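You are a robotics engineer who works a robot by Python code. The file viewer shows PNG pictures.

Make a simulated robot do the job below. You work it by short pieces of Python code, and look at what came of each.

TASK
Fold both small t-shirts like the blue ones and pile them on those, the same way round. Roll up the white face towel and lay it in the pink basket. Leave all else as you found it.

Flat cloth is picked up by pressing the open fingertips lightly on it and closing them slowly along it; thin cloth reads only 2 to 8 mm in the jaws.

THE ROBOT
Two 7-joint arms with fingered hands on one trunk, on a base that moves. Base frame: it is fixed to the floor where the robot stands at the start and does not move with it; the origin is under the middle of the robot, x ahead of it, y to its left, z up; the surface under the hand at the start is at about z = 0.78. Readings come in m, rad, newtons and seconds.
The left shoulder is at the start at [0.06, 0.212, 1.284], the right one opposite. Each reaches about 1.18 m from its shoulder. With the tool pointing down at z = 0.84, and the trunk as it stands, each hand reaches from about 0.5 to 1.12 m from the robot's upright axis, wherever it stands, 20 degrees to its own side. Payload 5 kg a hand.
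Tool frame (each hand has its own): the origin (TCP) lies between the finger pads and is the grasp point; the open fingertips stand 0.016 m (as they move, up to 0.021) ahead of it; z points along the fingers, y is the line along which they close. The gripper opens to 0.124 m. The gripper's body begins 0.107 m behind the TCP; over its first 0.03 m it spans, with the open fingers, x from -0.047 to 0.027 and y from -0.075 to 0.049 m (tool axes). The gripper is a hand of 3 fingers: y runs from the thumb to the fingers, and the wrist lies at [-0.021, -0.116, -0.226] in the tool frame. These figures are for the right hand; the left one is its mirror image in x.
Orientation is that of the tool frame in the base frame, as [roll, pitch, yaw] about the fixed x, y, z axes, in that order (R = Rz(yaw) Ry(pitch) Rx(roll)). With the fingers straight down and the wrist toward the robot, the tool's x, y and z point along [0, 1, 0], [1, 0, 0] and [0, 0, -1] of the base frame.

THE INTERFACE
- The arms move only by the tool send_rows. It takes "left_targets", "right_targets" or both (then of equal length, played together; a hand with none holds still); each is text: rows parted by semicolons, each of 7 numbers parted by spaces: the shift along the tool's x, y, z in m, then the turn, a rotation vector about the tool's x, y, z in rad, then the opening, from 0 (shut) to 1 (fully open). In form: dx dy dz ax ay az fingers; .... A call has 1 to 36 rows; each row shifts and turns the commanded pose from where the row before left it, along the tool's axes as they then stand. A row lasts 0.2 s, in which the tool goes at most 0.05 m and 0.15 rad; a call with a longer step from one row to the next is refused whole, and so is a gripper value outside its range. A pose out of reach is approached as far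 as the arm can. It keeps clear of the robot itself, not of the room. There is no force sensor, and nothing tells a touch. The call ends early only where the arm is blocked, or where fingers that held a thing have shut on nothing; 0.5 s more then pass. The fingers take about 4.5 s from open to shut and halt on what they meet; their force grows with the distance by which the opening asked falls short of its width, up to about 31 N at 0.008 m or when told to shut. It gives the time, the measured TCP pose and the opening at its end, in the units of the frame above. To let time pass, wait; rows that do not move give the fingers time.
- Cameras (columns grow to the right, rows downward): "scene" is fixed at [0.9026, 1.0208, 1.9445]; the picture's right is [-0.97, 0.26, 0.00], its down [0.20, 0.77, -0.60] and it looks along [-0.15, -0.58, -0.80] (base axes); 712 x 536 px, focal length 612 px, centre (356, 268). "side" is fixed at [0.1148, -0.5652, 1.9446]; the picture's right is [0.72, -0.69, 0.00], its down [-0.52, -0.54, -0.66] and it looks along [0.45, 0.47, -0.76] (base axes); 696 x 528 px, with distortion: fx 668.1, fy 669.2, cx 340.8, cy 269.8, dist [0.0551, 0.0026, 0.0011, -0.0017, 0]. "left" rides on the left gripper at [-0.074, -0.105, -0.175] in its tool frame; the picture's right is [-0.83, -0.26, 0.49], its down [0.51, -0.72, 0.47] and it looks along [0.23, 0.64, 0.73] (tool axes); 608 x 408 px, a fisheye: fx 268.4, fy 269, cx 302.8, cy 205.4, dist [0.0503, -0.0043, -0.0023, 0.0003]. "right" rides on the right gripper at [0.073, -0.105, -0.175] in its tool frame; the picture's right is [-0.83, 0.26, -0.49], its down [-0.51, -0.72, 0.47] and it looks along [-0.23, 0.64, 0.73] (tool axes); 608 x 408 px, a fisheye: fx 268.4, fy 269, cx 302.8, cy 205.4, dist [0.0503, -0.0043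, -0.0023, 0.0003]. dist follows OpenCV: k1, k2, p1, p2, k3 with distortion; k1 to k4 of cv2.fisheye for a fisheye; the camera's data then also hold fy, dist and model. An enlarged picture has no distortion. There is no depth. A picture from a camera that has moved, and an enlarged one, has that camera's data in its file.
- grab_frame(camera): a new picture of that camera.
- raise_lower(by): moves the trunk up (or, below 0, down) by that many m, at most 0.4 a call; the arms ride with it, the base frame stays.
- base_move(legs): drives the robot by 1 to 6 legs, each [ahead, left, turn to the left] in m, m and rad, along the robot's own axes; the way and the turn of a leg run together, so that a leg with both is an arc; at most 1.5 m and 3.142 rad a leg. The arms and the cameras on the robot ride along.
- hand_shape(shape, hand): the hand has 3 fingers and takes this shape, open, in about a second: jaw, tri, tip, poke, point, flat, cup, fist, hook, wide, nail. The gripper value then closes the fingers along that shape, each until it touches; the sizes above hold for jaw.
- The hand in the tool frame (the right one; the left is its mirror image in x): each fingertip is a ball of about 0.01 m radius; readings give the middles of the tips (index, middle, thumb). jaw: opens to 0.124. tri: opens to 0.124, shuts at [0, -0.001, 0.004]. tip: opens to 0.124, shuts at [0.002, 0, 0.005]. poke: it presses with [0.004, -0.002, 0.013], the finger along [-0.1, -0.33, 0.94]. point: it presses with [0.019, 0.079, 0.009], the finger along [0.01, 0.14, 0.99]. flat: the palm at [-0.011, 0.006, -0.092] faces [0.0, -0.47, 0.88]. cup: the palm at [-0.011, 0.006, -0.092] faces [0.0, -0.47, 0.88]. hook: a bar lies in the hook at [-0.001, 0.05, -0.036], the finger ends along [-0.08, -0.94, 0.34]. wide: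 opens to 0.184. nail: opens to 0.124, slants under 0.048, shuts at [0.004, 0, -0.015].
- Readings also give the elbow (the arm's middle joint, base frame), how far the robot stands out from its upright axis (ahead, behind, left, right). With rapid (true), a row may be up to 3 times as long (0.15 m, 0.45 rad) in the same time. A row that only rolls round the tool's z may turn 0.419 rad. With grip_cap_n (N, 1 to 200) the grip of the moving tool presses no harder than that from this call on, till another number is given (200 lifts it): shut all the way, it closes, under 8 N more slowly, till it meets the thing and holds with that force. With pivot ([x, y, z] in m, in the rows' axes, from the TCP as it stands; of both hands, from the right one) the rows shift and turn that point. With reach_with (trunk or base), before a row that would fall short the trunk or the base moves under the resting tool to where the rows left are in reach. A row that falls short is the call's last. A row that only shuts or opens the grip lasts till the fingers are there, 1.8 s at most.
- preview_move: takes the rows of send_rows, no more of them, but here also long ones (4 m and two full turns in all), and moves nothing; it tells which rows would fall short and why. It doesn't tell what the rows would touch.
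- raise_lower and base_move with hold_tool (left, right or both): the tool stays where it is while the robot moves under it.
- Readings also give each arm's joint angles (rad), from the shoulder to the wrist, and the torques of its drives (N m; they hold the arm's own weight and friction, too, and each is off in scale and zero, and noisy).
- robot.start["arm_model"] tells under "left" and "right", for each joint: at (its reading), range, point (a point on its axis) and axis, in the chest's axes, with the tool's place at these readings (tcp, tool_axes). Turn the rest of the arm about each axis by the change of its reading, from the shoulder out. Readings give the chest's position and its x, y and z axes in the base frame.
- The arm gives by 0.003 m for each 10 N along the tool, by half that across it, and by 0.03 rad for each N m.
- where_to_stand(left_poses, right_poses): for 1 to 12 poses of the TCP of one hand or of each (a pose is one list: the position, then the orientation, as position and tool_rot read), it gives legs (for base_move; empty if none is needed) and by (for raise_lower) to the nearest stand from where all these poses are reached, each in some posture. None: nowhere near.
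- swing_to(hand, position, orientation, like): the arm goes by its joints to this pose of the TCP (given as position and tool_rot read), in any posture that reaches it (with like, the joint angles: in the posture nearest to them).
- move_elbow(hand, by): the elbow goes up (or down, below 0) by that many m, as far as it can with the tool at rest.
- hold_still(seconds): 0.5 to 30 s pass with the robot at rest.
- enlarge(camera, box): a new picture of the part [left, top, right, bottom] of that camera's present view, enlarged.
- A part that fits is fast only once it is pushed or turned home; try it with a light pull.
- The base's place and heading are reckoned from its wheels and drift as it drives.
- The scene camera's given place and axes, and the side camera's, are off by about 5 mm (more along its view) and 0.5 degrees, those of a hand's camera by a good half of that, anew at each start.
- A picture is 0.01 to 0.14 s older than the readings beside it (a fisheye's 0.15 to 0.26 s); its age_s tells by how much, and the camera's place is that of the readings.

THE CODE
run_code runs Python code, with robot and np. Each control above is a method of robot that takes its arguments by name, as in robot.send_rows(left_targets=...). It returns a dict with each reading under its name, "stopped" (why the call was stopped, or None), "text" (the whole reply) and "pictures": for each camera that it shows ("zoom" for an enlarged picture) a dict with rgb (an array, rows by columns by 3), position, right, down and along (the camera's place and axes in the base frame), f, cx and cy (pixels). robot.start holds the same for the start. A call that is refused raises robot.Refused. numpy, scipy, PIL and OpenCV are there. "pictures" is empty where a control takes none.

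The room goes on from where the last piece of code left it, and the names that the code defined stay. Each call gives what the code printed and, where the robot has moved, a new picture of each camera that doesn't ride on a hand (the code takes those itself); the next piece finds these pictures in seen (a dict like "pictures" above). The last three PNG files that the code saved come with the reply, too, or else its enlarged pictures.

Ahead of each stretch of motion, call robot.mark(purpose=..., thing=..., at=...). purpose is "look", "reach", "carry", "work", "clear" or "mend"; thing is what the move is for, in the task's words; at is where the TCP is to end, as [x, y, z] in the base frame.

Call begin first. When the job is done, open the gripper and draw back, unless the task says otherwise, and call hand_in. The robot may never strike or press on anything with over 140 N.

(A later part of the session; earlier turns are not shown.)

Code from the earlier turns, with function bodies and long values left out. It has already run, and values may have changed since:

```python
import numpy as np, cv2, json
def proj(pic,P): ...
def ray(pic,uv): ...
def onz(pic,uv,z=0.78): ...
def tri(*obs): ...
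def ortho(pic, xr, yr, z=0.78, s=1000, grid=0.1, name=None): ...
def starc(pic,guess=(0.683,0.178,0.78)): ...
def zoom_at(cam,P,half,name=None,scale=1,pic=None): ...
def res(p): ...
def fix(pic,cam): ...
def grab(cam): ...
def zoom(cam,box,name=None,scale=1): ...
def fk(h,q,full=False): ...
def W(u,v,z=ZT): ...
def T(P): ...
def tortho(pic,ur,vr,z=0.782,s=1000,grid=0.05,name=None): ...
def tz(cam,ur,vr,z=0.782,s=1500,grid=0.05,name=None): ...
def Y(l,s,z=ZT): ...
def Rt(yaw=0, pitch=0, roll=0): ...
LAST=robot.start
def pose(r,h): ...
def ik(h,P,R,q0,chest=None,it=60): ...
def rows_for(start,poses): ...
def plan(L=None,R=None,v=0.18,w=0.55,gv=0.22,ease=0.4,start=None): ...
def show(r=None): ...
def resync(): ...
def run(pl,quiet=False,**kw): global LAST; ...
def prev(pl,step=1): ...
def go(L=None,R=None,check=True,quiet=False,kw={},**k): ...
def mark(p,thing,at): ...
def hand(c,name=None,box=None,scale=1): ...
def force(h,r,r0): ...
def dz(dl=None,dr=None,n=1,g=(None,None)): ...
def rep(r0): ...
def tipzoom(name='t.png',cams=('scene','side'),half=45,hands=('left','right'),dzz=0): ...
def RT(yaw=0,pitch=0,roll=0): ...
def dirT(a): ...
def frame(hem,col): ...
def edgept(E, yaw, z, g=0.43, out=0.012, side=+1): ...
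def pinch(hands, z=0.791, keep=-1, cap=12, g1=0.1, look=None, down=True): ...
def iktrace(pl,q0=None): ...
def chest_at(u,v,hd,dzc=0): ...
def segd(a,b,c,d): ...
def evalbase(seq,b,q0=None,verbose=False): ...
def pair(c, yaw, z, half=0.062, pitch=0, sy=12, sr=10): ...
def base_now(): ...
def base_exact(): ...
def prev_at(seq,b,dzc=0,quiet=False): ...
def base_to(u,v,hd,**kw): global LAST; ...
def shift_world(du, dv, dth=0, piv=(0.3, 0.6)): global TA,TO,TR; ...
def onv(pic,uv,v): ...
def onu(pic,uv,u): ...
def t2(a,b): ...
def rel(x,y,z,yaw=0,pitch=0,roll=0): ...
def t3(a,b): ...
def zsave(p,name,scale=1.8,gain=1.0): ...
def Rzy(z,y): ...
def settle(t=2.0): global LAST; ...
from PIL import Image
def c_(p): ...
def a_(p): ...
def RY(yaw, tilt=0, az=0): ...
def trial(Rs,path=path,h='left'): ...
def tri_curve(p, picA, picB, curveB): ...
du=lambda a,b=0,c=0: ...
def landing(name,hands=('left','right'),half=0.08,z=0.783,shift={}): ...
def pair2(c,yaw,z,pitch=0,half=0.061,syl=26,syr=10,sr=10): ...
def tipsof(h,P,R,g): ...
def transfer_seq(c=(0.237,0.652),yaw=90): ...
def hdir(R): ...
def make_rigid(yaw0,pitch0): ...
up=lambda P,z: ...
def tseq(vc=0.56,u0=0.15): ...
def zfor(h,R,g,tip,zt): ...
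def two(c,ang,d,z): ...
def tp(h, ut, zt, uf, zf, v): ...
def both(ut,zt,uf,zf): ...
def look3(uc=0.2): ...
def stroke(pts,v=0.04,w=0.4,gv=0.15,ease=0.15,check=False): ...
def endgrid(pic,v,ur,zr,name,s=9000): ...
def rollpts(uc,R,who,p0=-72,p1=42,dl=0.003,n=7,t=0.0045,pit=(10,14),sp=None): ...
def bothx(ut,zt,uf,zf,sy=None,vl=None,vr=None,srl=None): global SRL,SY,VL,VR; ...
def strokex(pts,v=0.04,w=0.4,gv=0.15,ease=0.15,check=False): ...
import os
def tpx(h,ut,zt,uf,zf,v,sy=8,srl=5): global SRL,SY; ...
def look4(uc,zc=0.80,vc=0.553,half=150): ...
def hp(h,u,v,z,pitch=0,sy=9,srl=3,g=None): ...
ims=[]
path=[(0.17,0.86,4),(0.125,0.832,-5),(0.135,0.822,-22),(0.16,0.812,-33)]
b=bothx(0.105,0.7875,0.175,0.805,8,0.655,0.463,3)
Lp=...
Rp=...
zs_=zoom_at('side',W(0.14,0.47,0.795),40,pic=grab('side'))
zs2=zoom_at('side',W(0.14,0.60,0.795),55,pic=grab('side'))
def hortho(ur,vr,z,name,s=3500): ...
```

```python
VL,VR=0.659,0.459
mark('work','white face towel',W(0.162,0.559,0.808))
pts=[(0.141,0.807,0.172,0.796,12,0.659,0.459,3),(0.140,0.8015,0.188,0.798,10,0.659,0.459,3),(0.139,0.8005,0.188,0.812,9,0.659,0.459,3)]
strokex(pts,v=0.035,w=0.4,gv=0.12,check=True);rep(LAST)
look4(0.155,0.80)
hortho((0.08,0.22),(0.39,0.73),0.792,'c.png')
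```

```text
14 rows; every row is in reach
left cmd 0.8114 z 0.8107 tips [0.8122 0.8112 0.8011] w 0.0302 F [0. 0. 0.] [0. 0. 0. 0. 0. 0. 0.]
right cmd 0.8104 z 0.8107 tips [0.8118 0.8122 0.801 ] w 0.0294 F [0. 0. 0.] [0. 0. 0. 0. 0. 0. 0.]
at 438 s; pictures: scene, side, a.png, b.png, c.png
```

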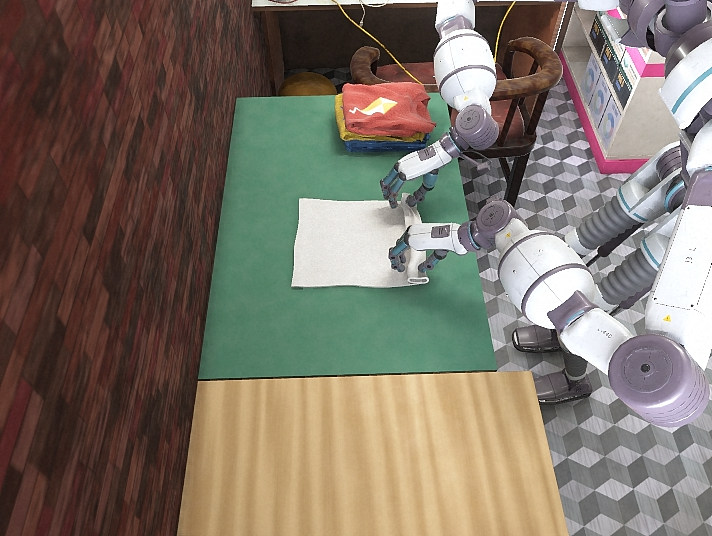

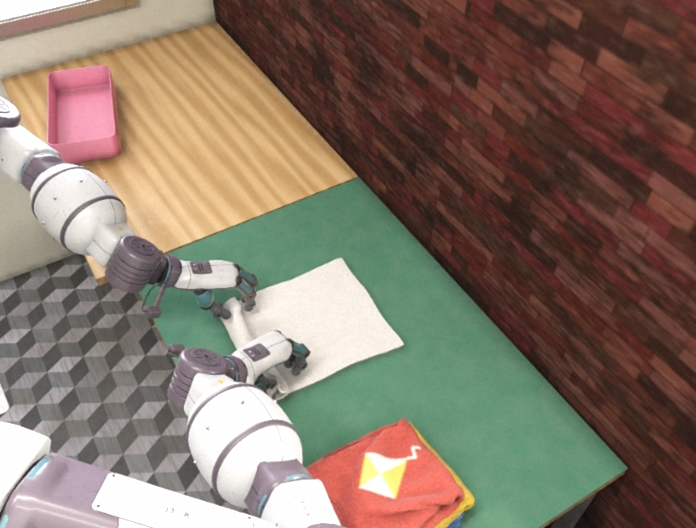

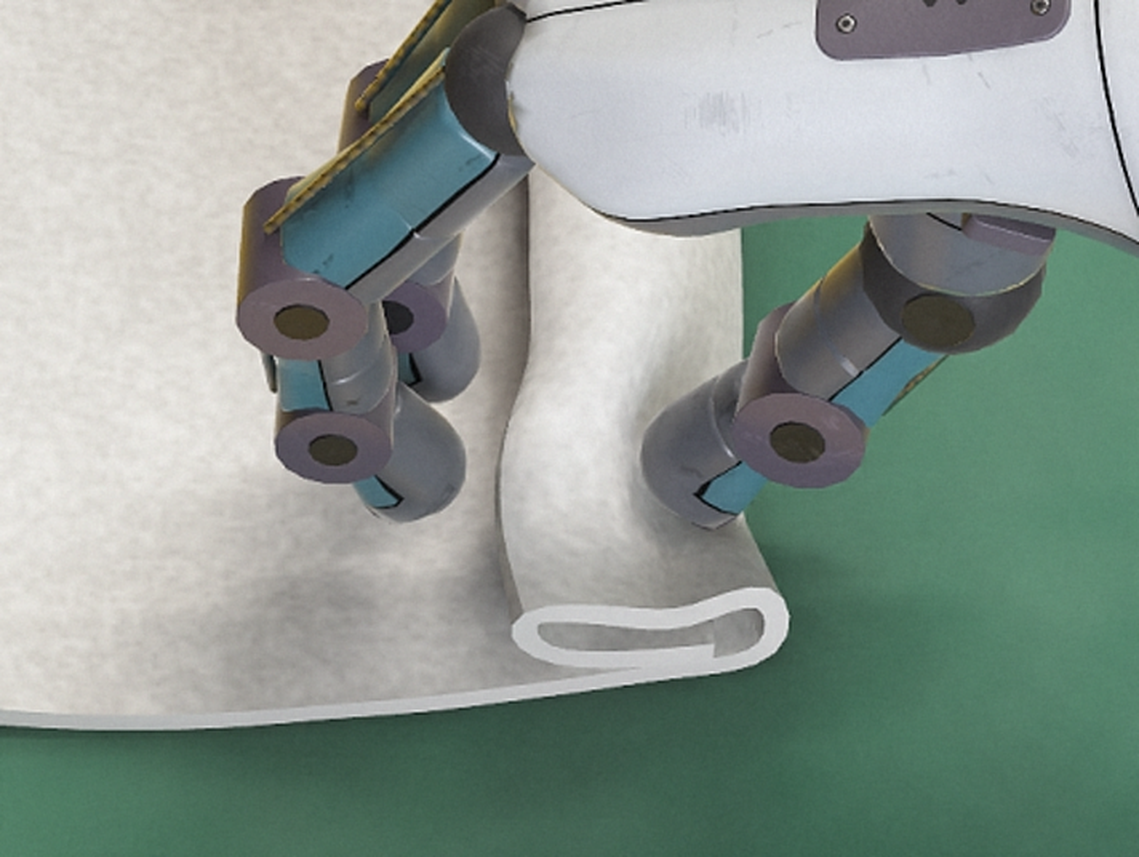

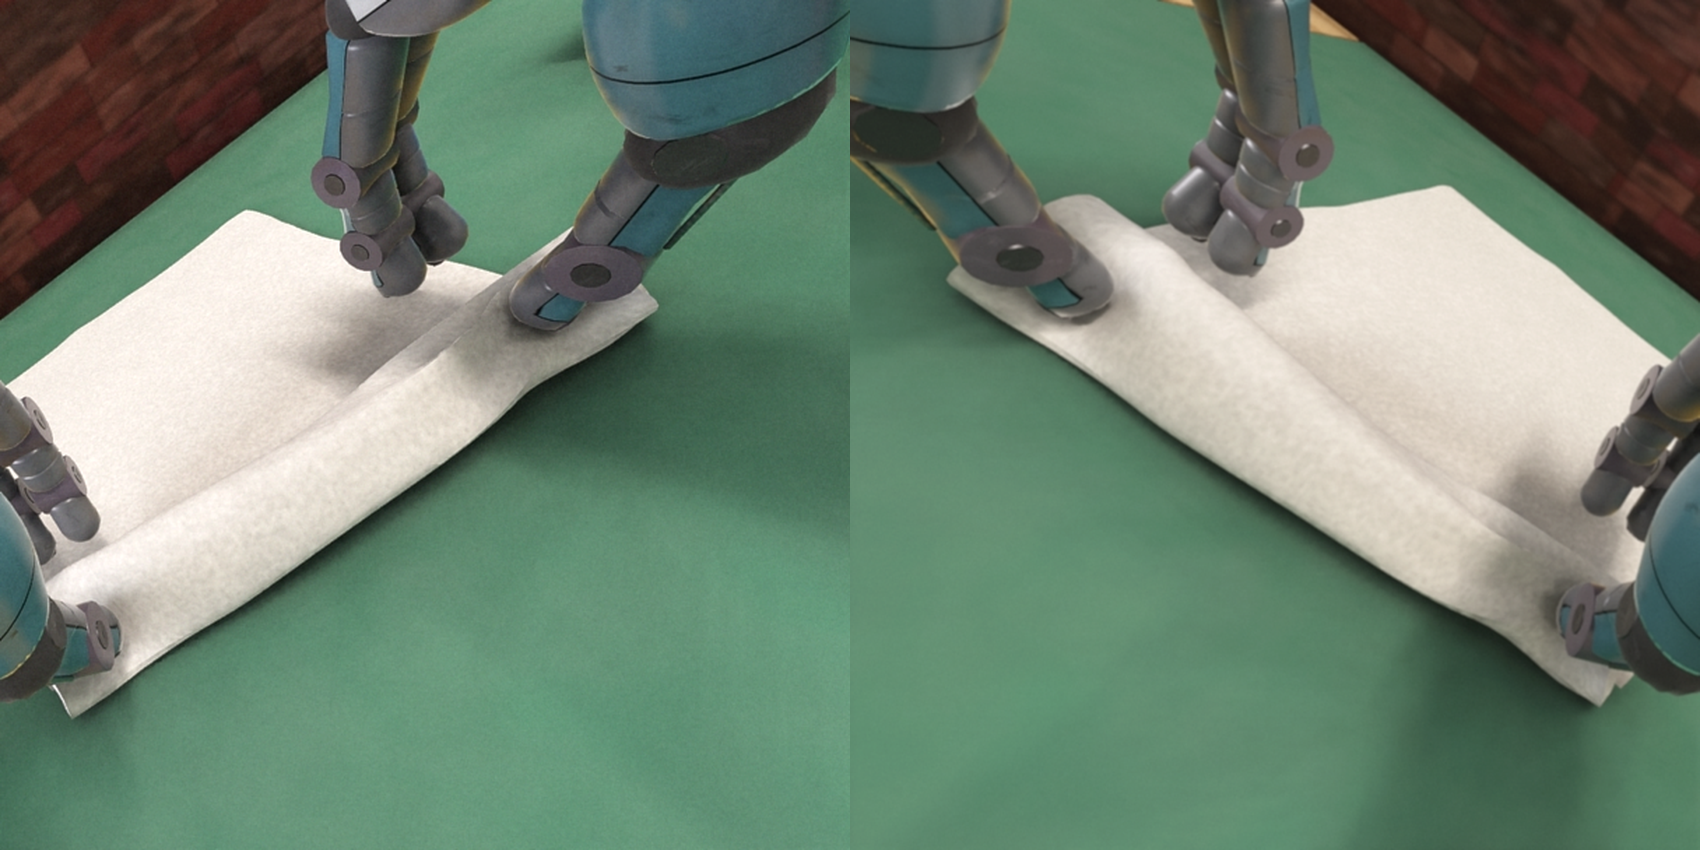

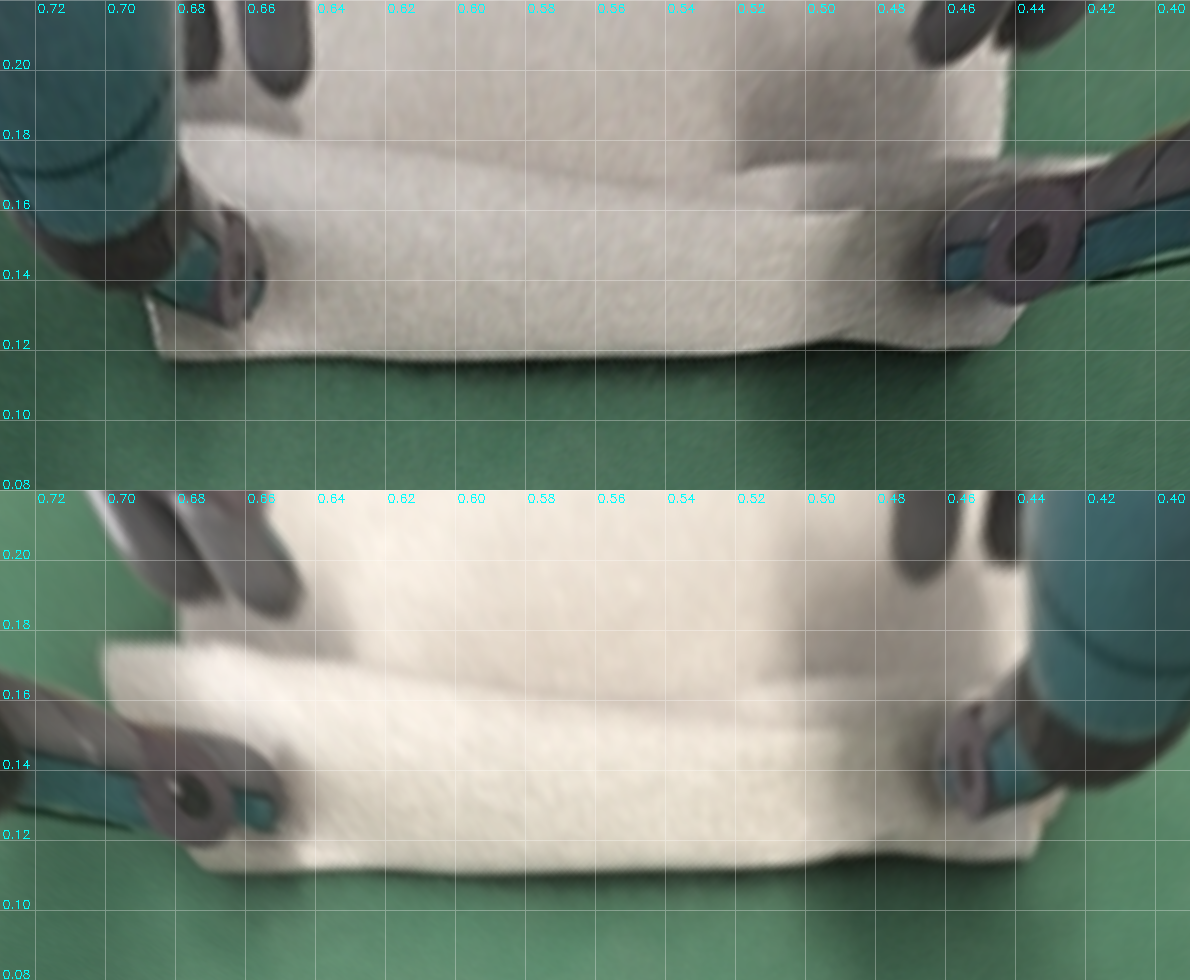

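```python
zs_=zoom_at('side',W(0.145,0.45,0.795),35,pic=grab('side')); zsave(zs_,'a.png',1.5,1.0)
zs2=zoom_at('scene',W(0.15,0.47,0.795),35,pic=grab('scene')); zsave(zs2,'b.png',1.5,1.0)
p=tz('scene',(0.08,0.26),(0.38,0.74),0.792,3000,0.02,'c.png')
```

```text
at 438 s; pictures: a.png, b.png, c.png
```

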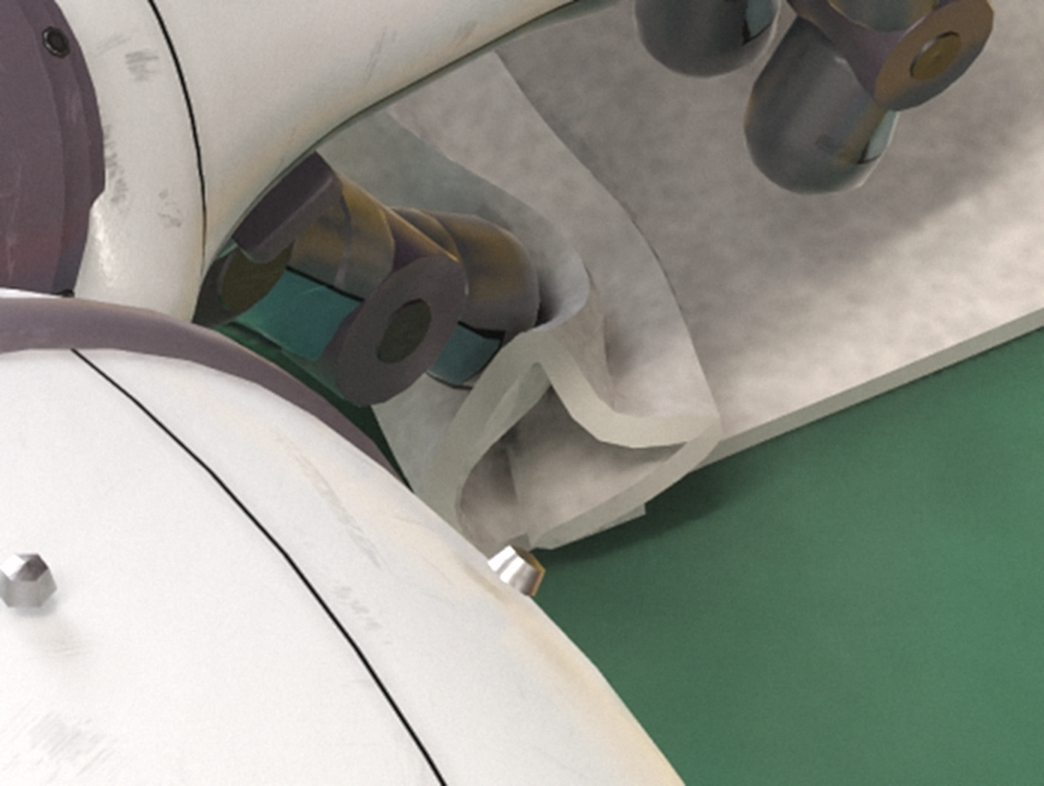

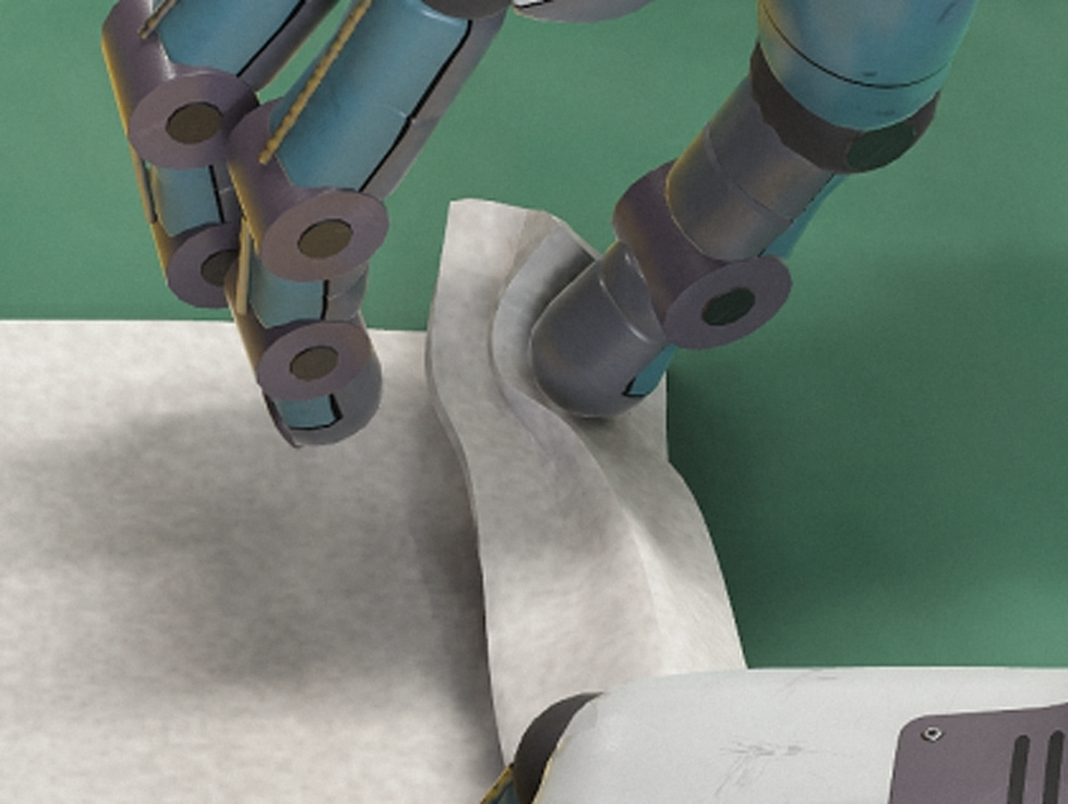

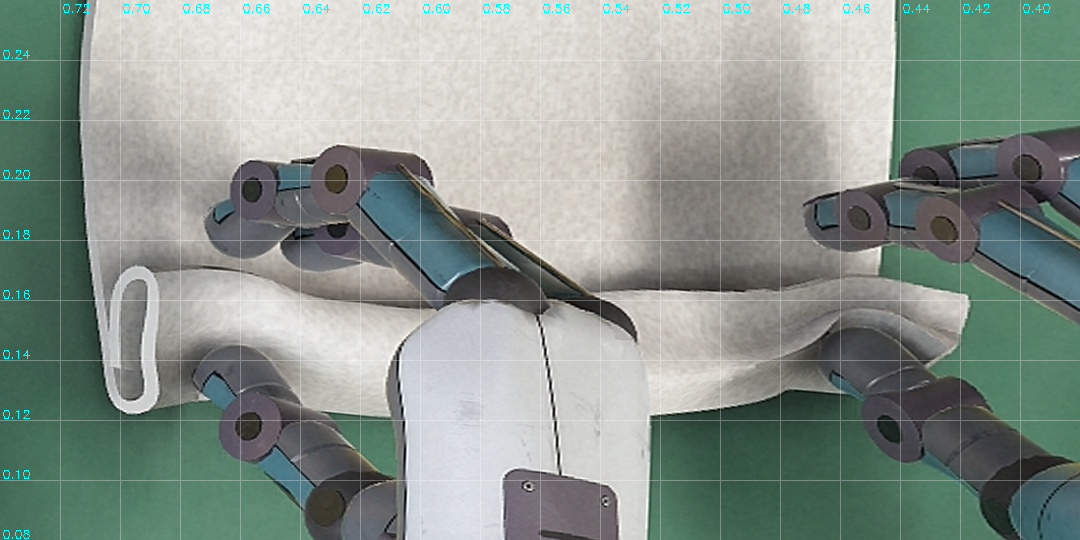

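```python
def two2(pl,pr=None,sy=9,srl=3):
    pr=pr or pl
    return tpx('left',*pl,VL,sy,srl),tpx('right',*pr,VR,sy,srl)
def st2(pts,v=0.04,w=0.5,gv=0.15,ease=0.15,check=False,kw={}):
    B=[two2(*p) if isinstance(p[0],tuple) else two2(p) for p in pts]
    return go([x[0] for x in B],[x[1] for x in B],v=v,w=w,gv=gv,ease=ease,check=check,quiet=True,kw=kw)
mark('work','white face towel',W(0.135,0.559,0.808))
st2([((0.139,0.8005,0.171,0.8115),(0.138,0.8005,0.168,0.8115)),((0.139,0.8005,0.166,0.8015),(0.138,0.8005,0.163,0.8015))],v=0.035,gv=0.13)
rep(LAST)
st2([((0.132,0.814,0.166,0.8012),(0.130,0.814,0.163,0.8012)),((0.112,0.815,0.166,0.8012),(0.112,0.815,0.163,0.8012)),((0.103,0.808,0.166,0.8012),(0.103,0.808,0.163,0.8012))],v=0.04,gv=0.18,check=True)
rep(LAST)
look4(0.145,0.80)
hortho((0.08,0.22),(0.39,0.73),0.79,'c.png')
```

```text
left cmd 0.8064 z 0.8048 tips [0.8026 0.8021 0.8017] w 0.0127 F [0. 0. 0.] [0. 0. 0. 0. 0. 0. 0.]
right cmd 0.8054 z 0.8061 tips [0.8042 0.8017 0.8019] w 0.0059 F [0. 0. 0.] [0. 0. 0. 0. 0. 0. 0.]
12 rows; every row is in reach
left cmd 0.8101 z 0.8092 tips [0.8028 0.8011 0.8086] w 0.0408 F [0. 0. 0.] [0. 0. 0. 0. 0. 0. 0.]
right cmd 0.8091 z 0.8096 tips [0.8035 0.8008 0.8092] w 0.0397 F [0. 0. 0.] [0. 0. 0. 0. 0. 0. 0.]
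at 443 s; pictures: scene, side, a.png, b.png, c.png
```

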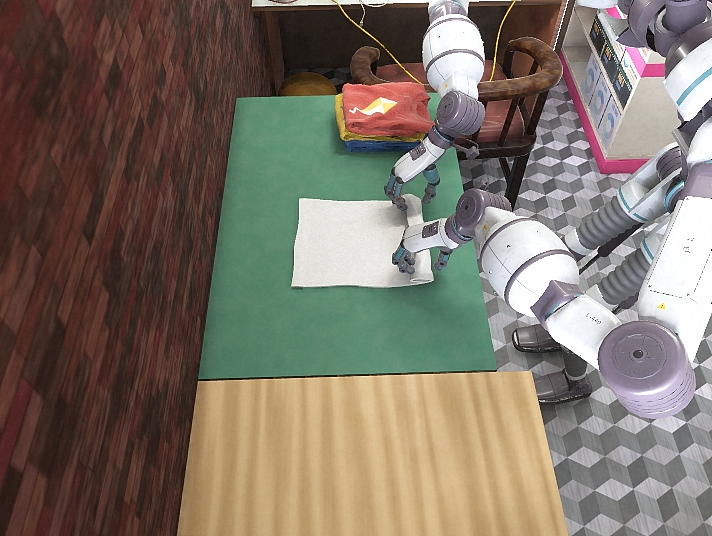

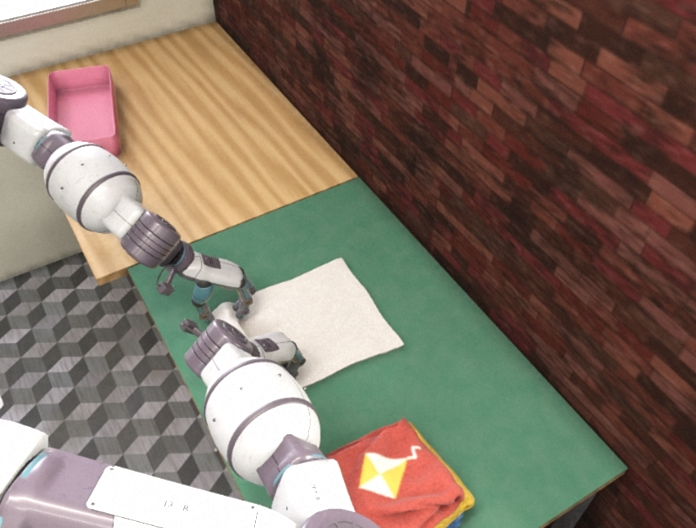

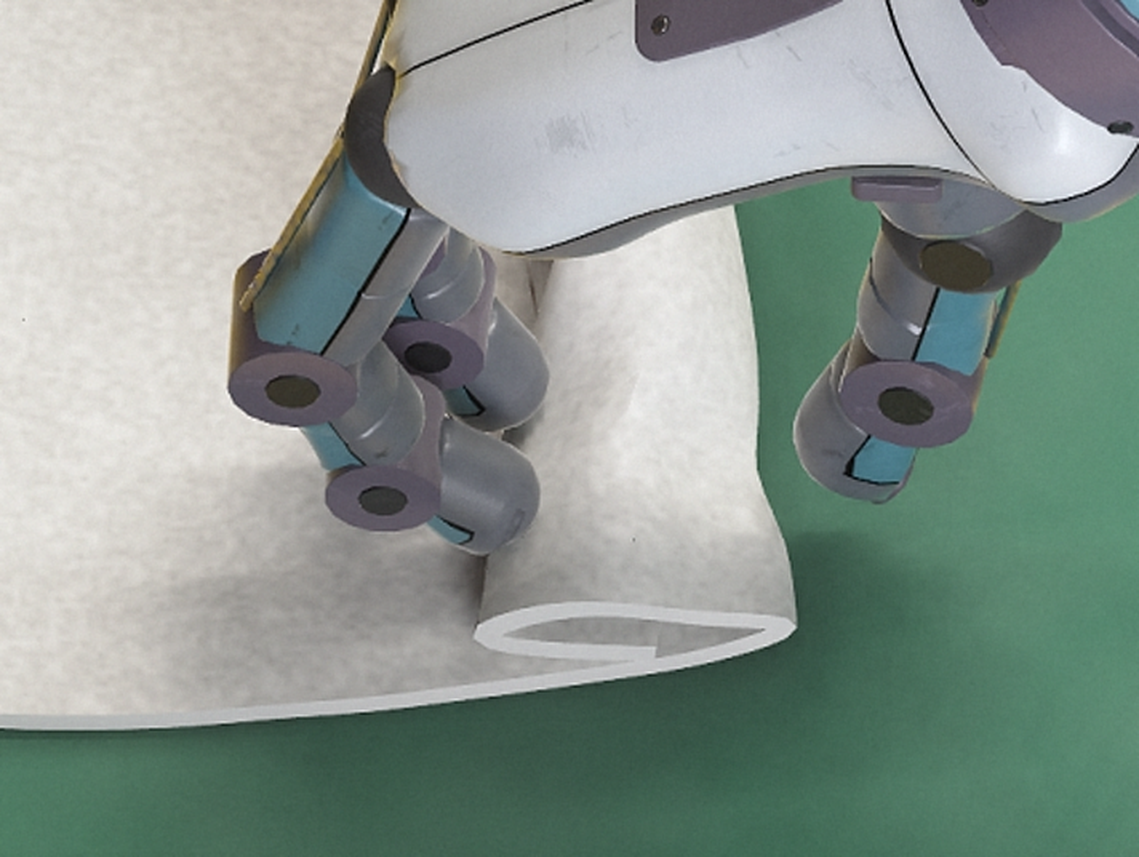

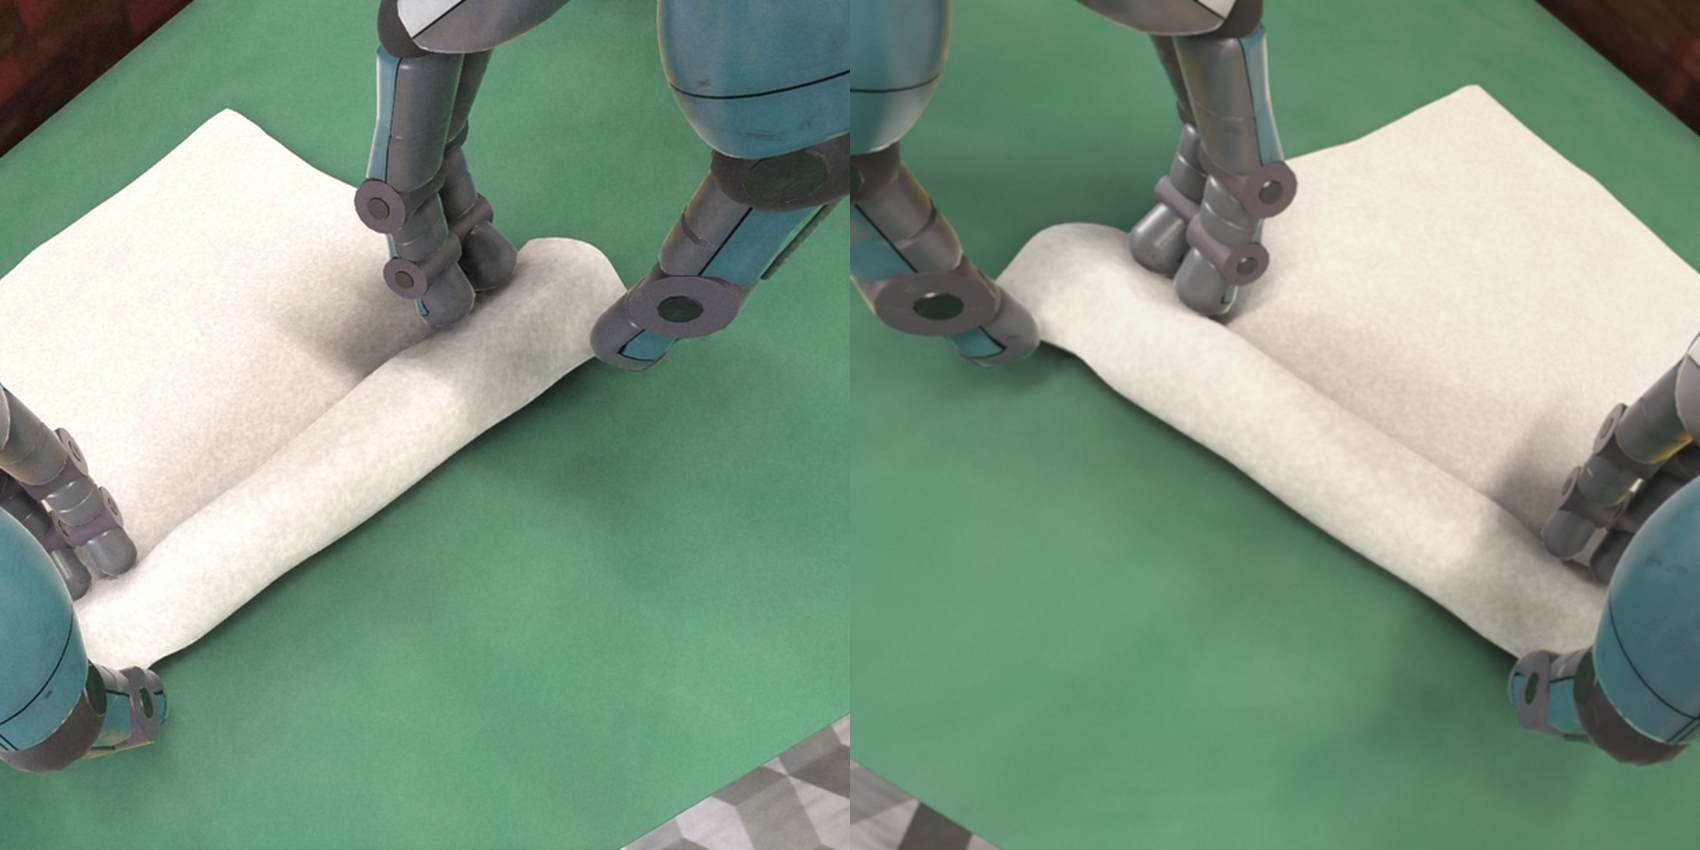

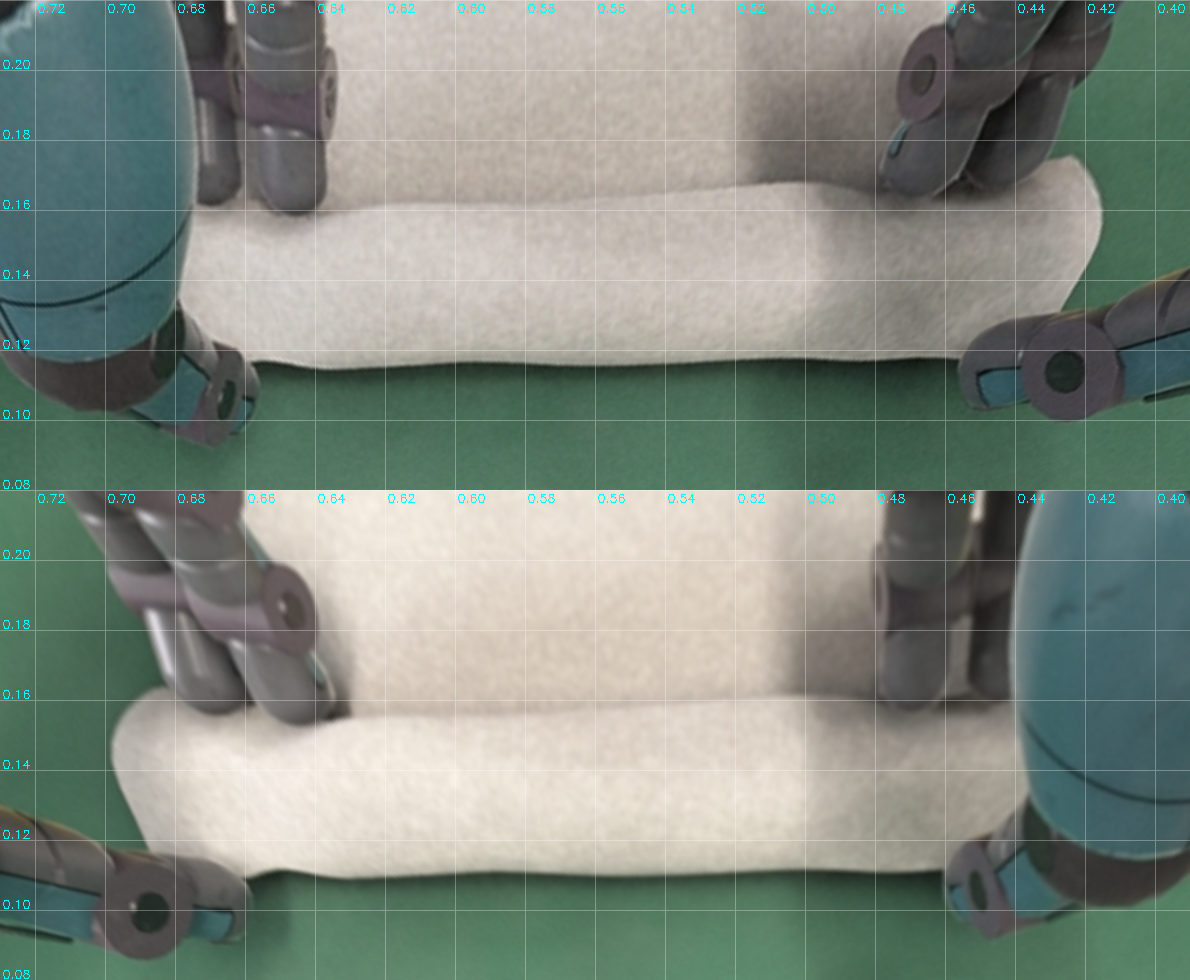

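```python
mark('work','white face towel',W(0.162,0.559,0.807))
st2([(0.099,0.796,0.165,0.8012),(0.101,0.7882,0.166,0.8005),(0.113,0.7880,0.169,0.7985),(0.124,0.7925,0.173,0.7955),(0.133,0.8010,0.176,0.7938),(0.142,0.8110,0.181,0.7938)],v=0.035,gv=0.14,check=True)
rep(LAST);look4(0.155,0.80)
zs_=zoom_at('side',W(0.155,0.55,0.795),75,pic=grab('side')); zsave(zs_,'c.png',1.5,1.0)
```

```text
14 rows; every row is in reach
left cmd 0.8079 z 0.8067 tips [0.7972 0.7942 0.8107] w 0.0227 F [0. 0. 0.] [0. 0. 0. 0. 0. 0. 0.]
right cmd 0.8069 z 0.8071 tips [0.7978 0.7952 0.8109] w 0.0208 F [0. 0. 0.] [0. 0. 0. 0. 0. 0. 0.]
at 447 s; pictures: scene, side, a.png, b.png, c.png
```

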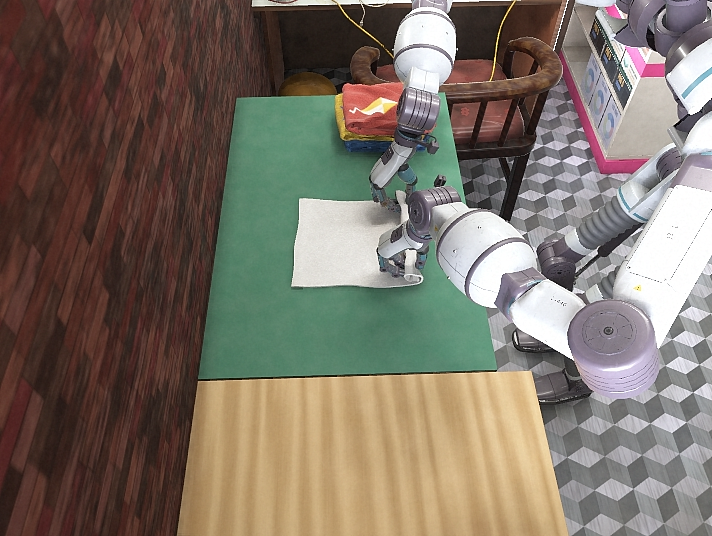

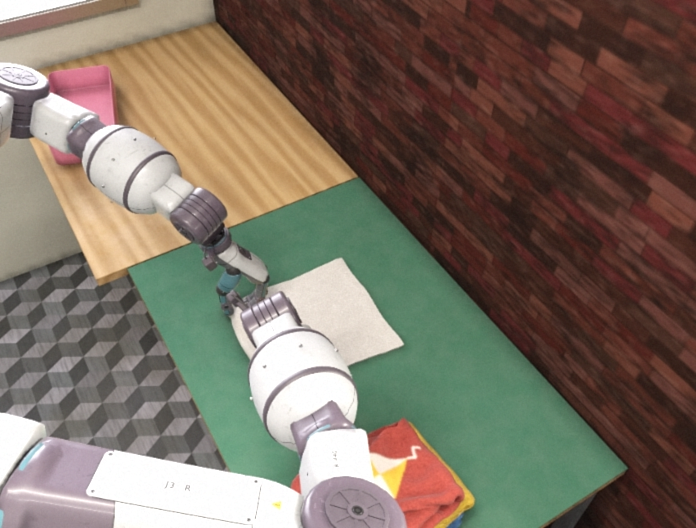

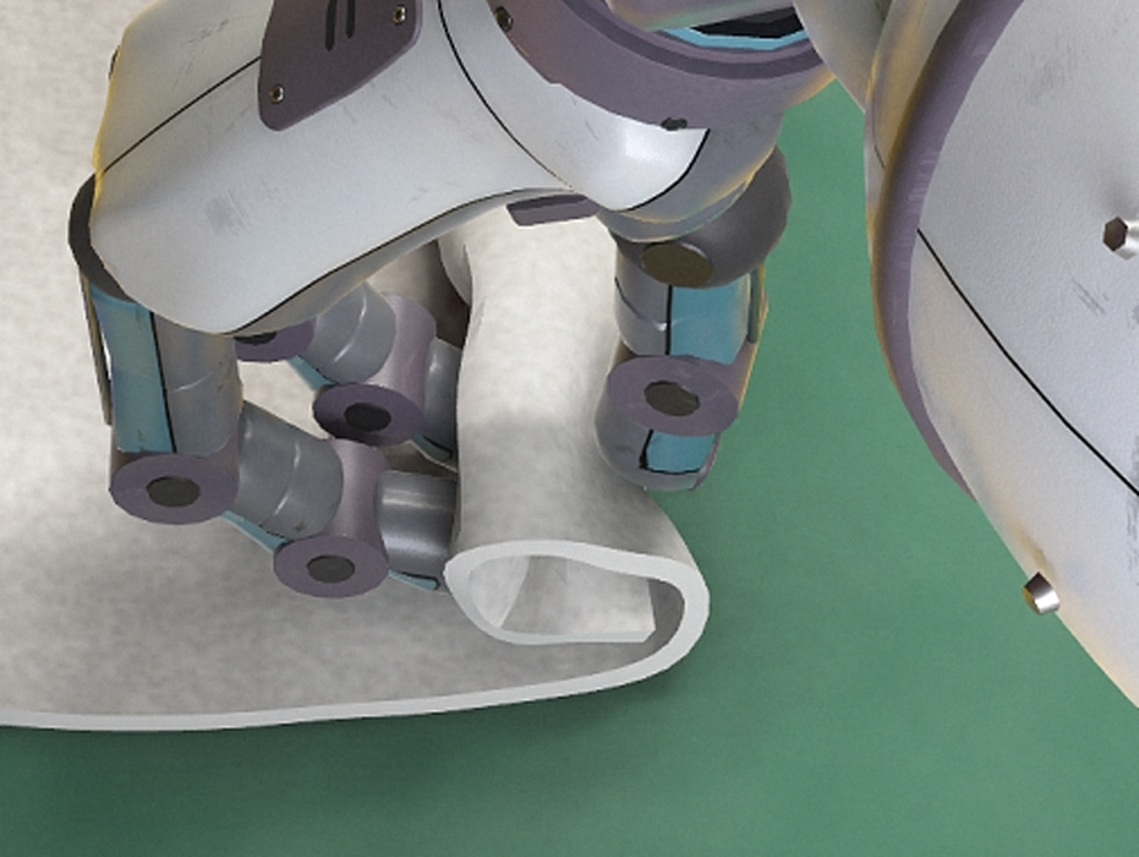

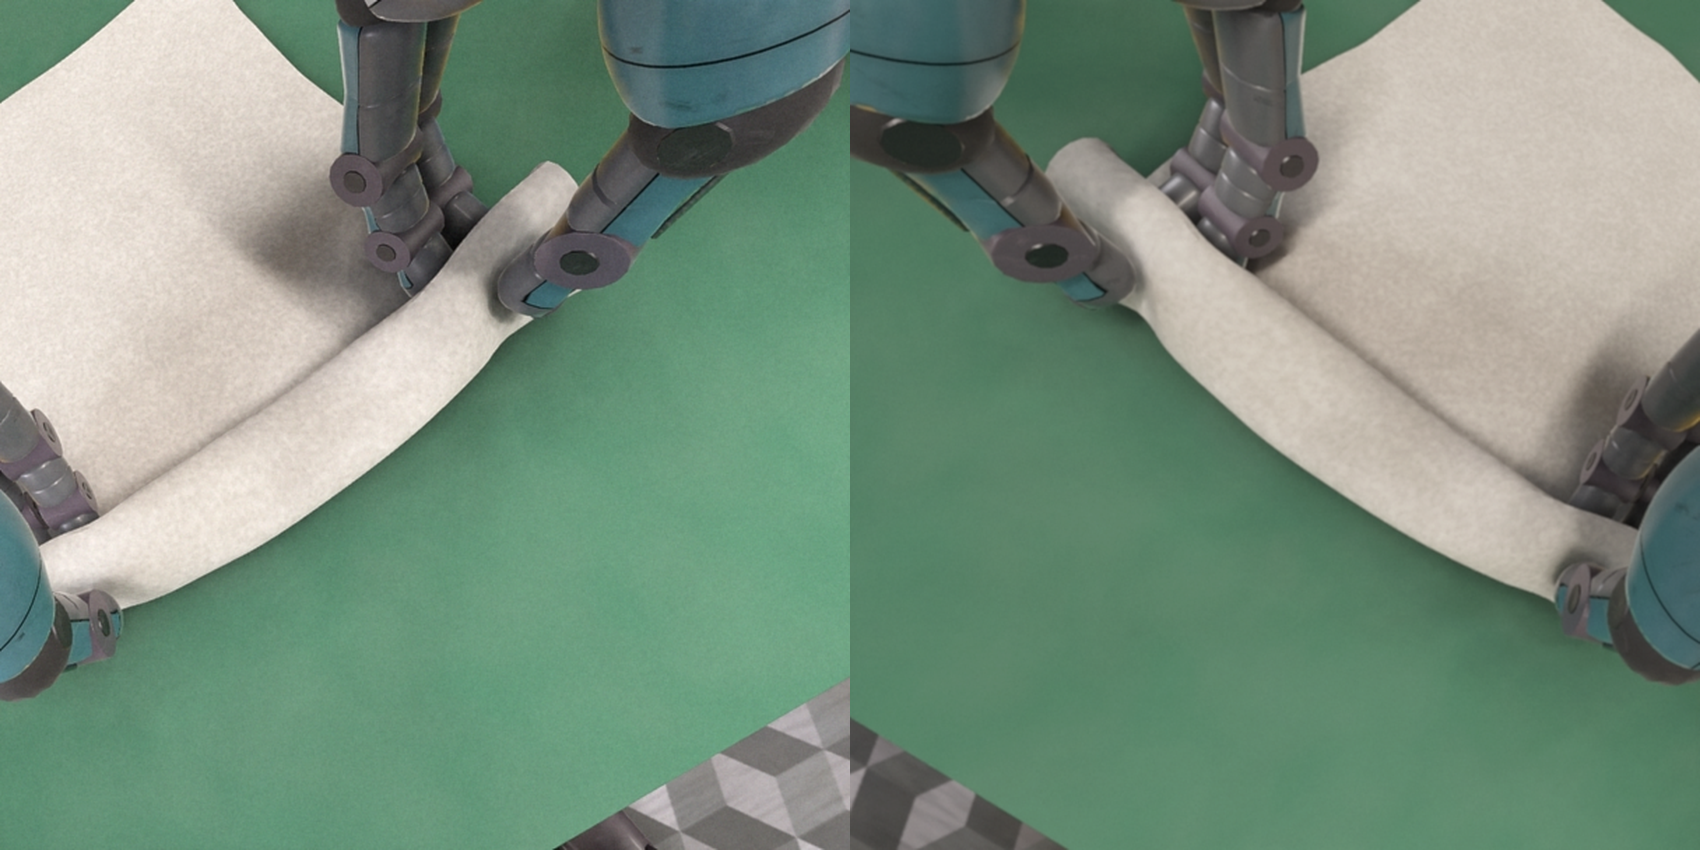

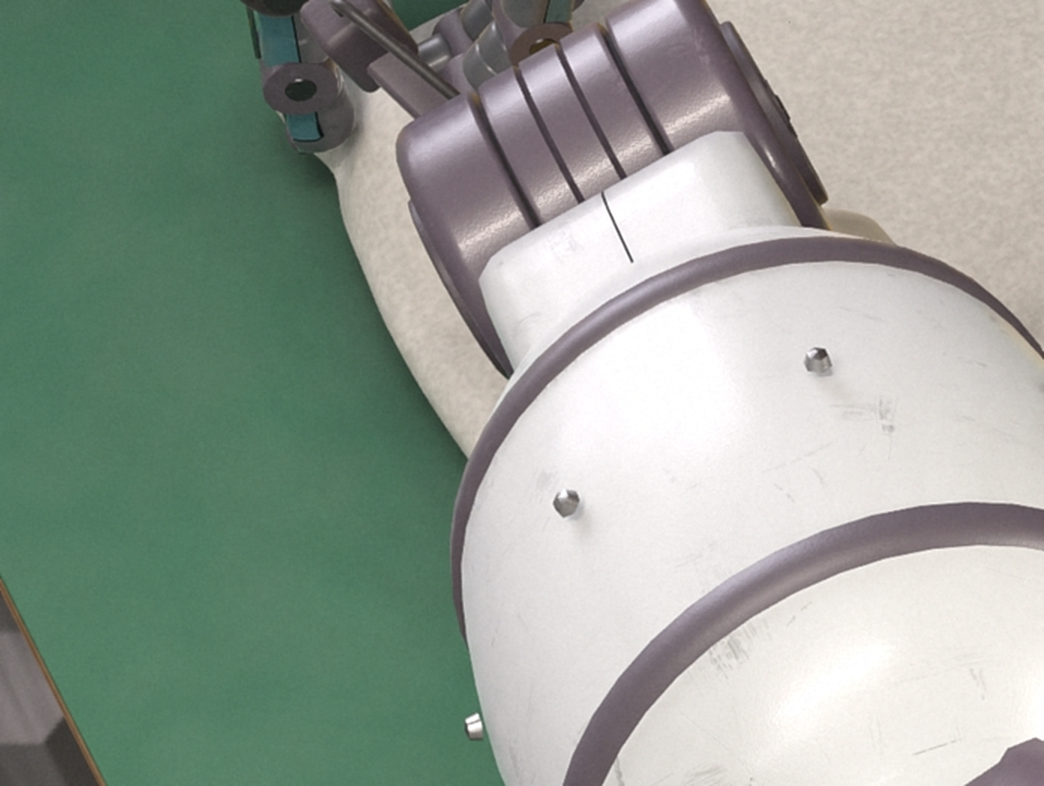

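```python
mark('work','white face towel',W(0.21,0.559,0.81))
st2([(0.153,0.8165,0.188,0.7945),(0.165,0.8185,0.203,0.7955),(0.179,0.8150,0.224,0.7975),(0.190,0.8095,0.238,0.8020)],v=0.035,gv=0.12,check=True)
rep(LAST);look4(0.185,0.80)
hortho((0.10,0.26),(0.39,0.73),0.792,'c.png')
```

```text
9 rows; every row is in reach
left cmd 0.8113 z 0.8105 tips [0.8036 0.8016 0.8098] w 0.0275 F [0. 0. 0.] [0. 0. 0. 0. 0. 0. 0.]
right cmd 0.8103 z 0.8108 tips [0.8035 0.8021 0.81  ] w 0.0257 F [0. 0. 0.] [0. 0. 0. 0. 0. 0. 0.]
at 449 s; pictures: scene, side, a.png, b.png, c.png
```

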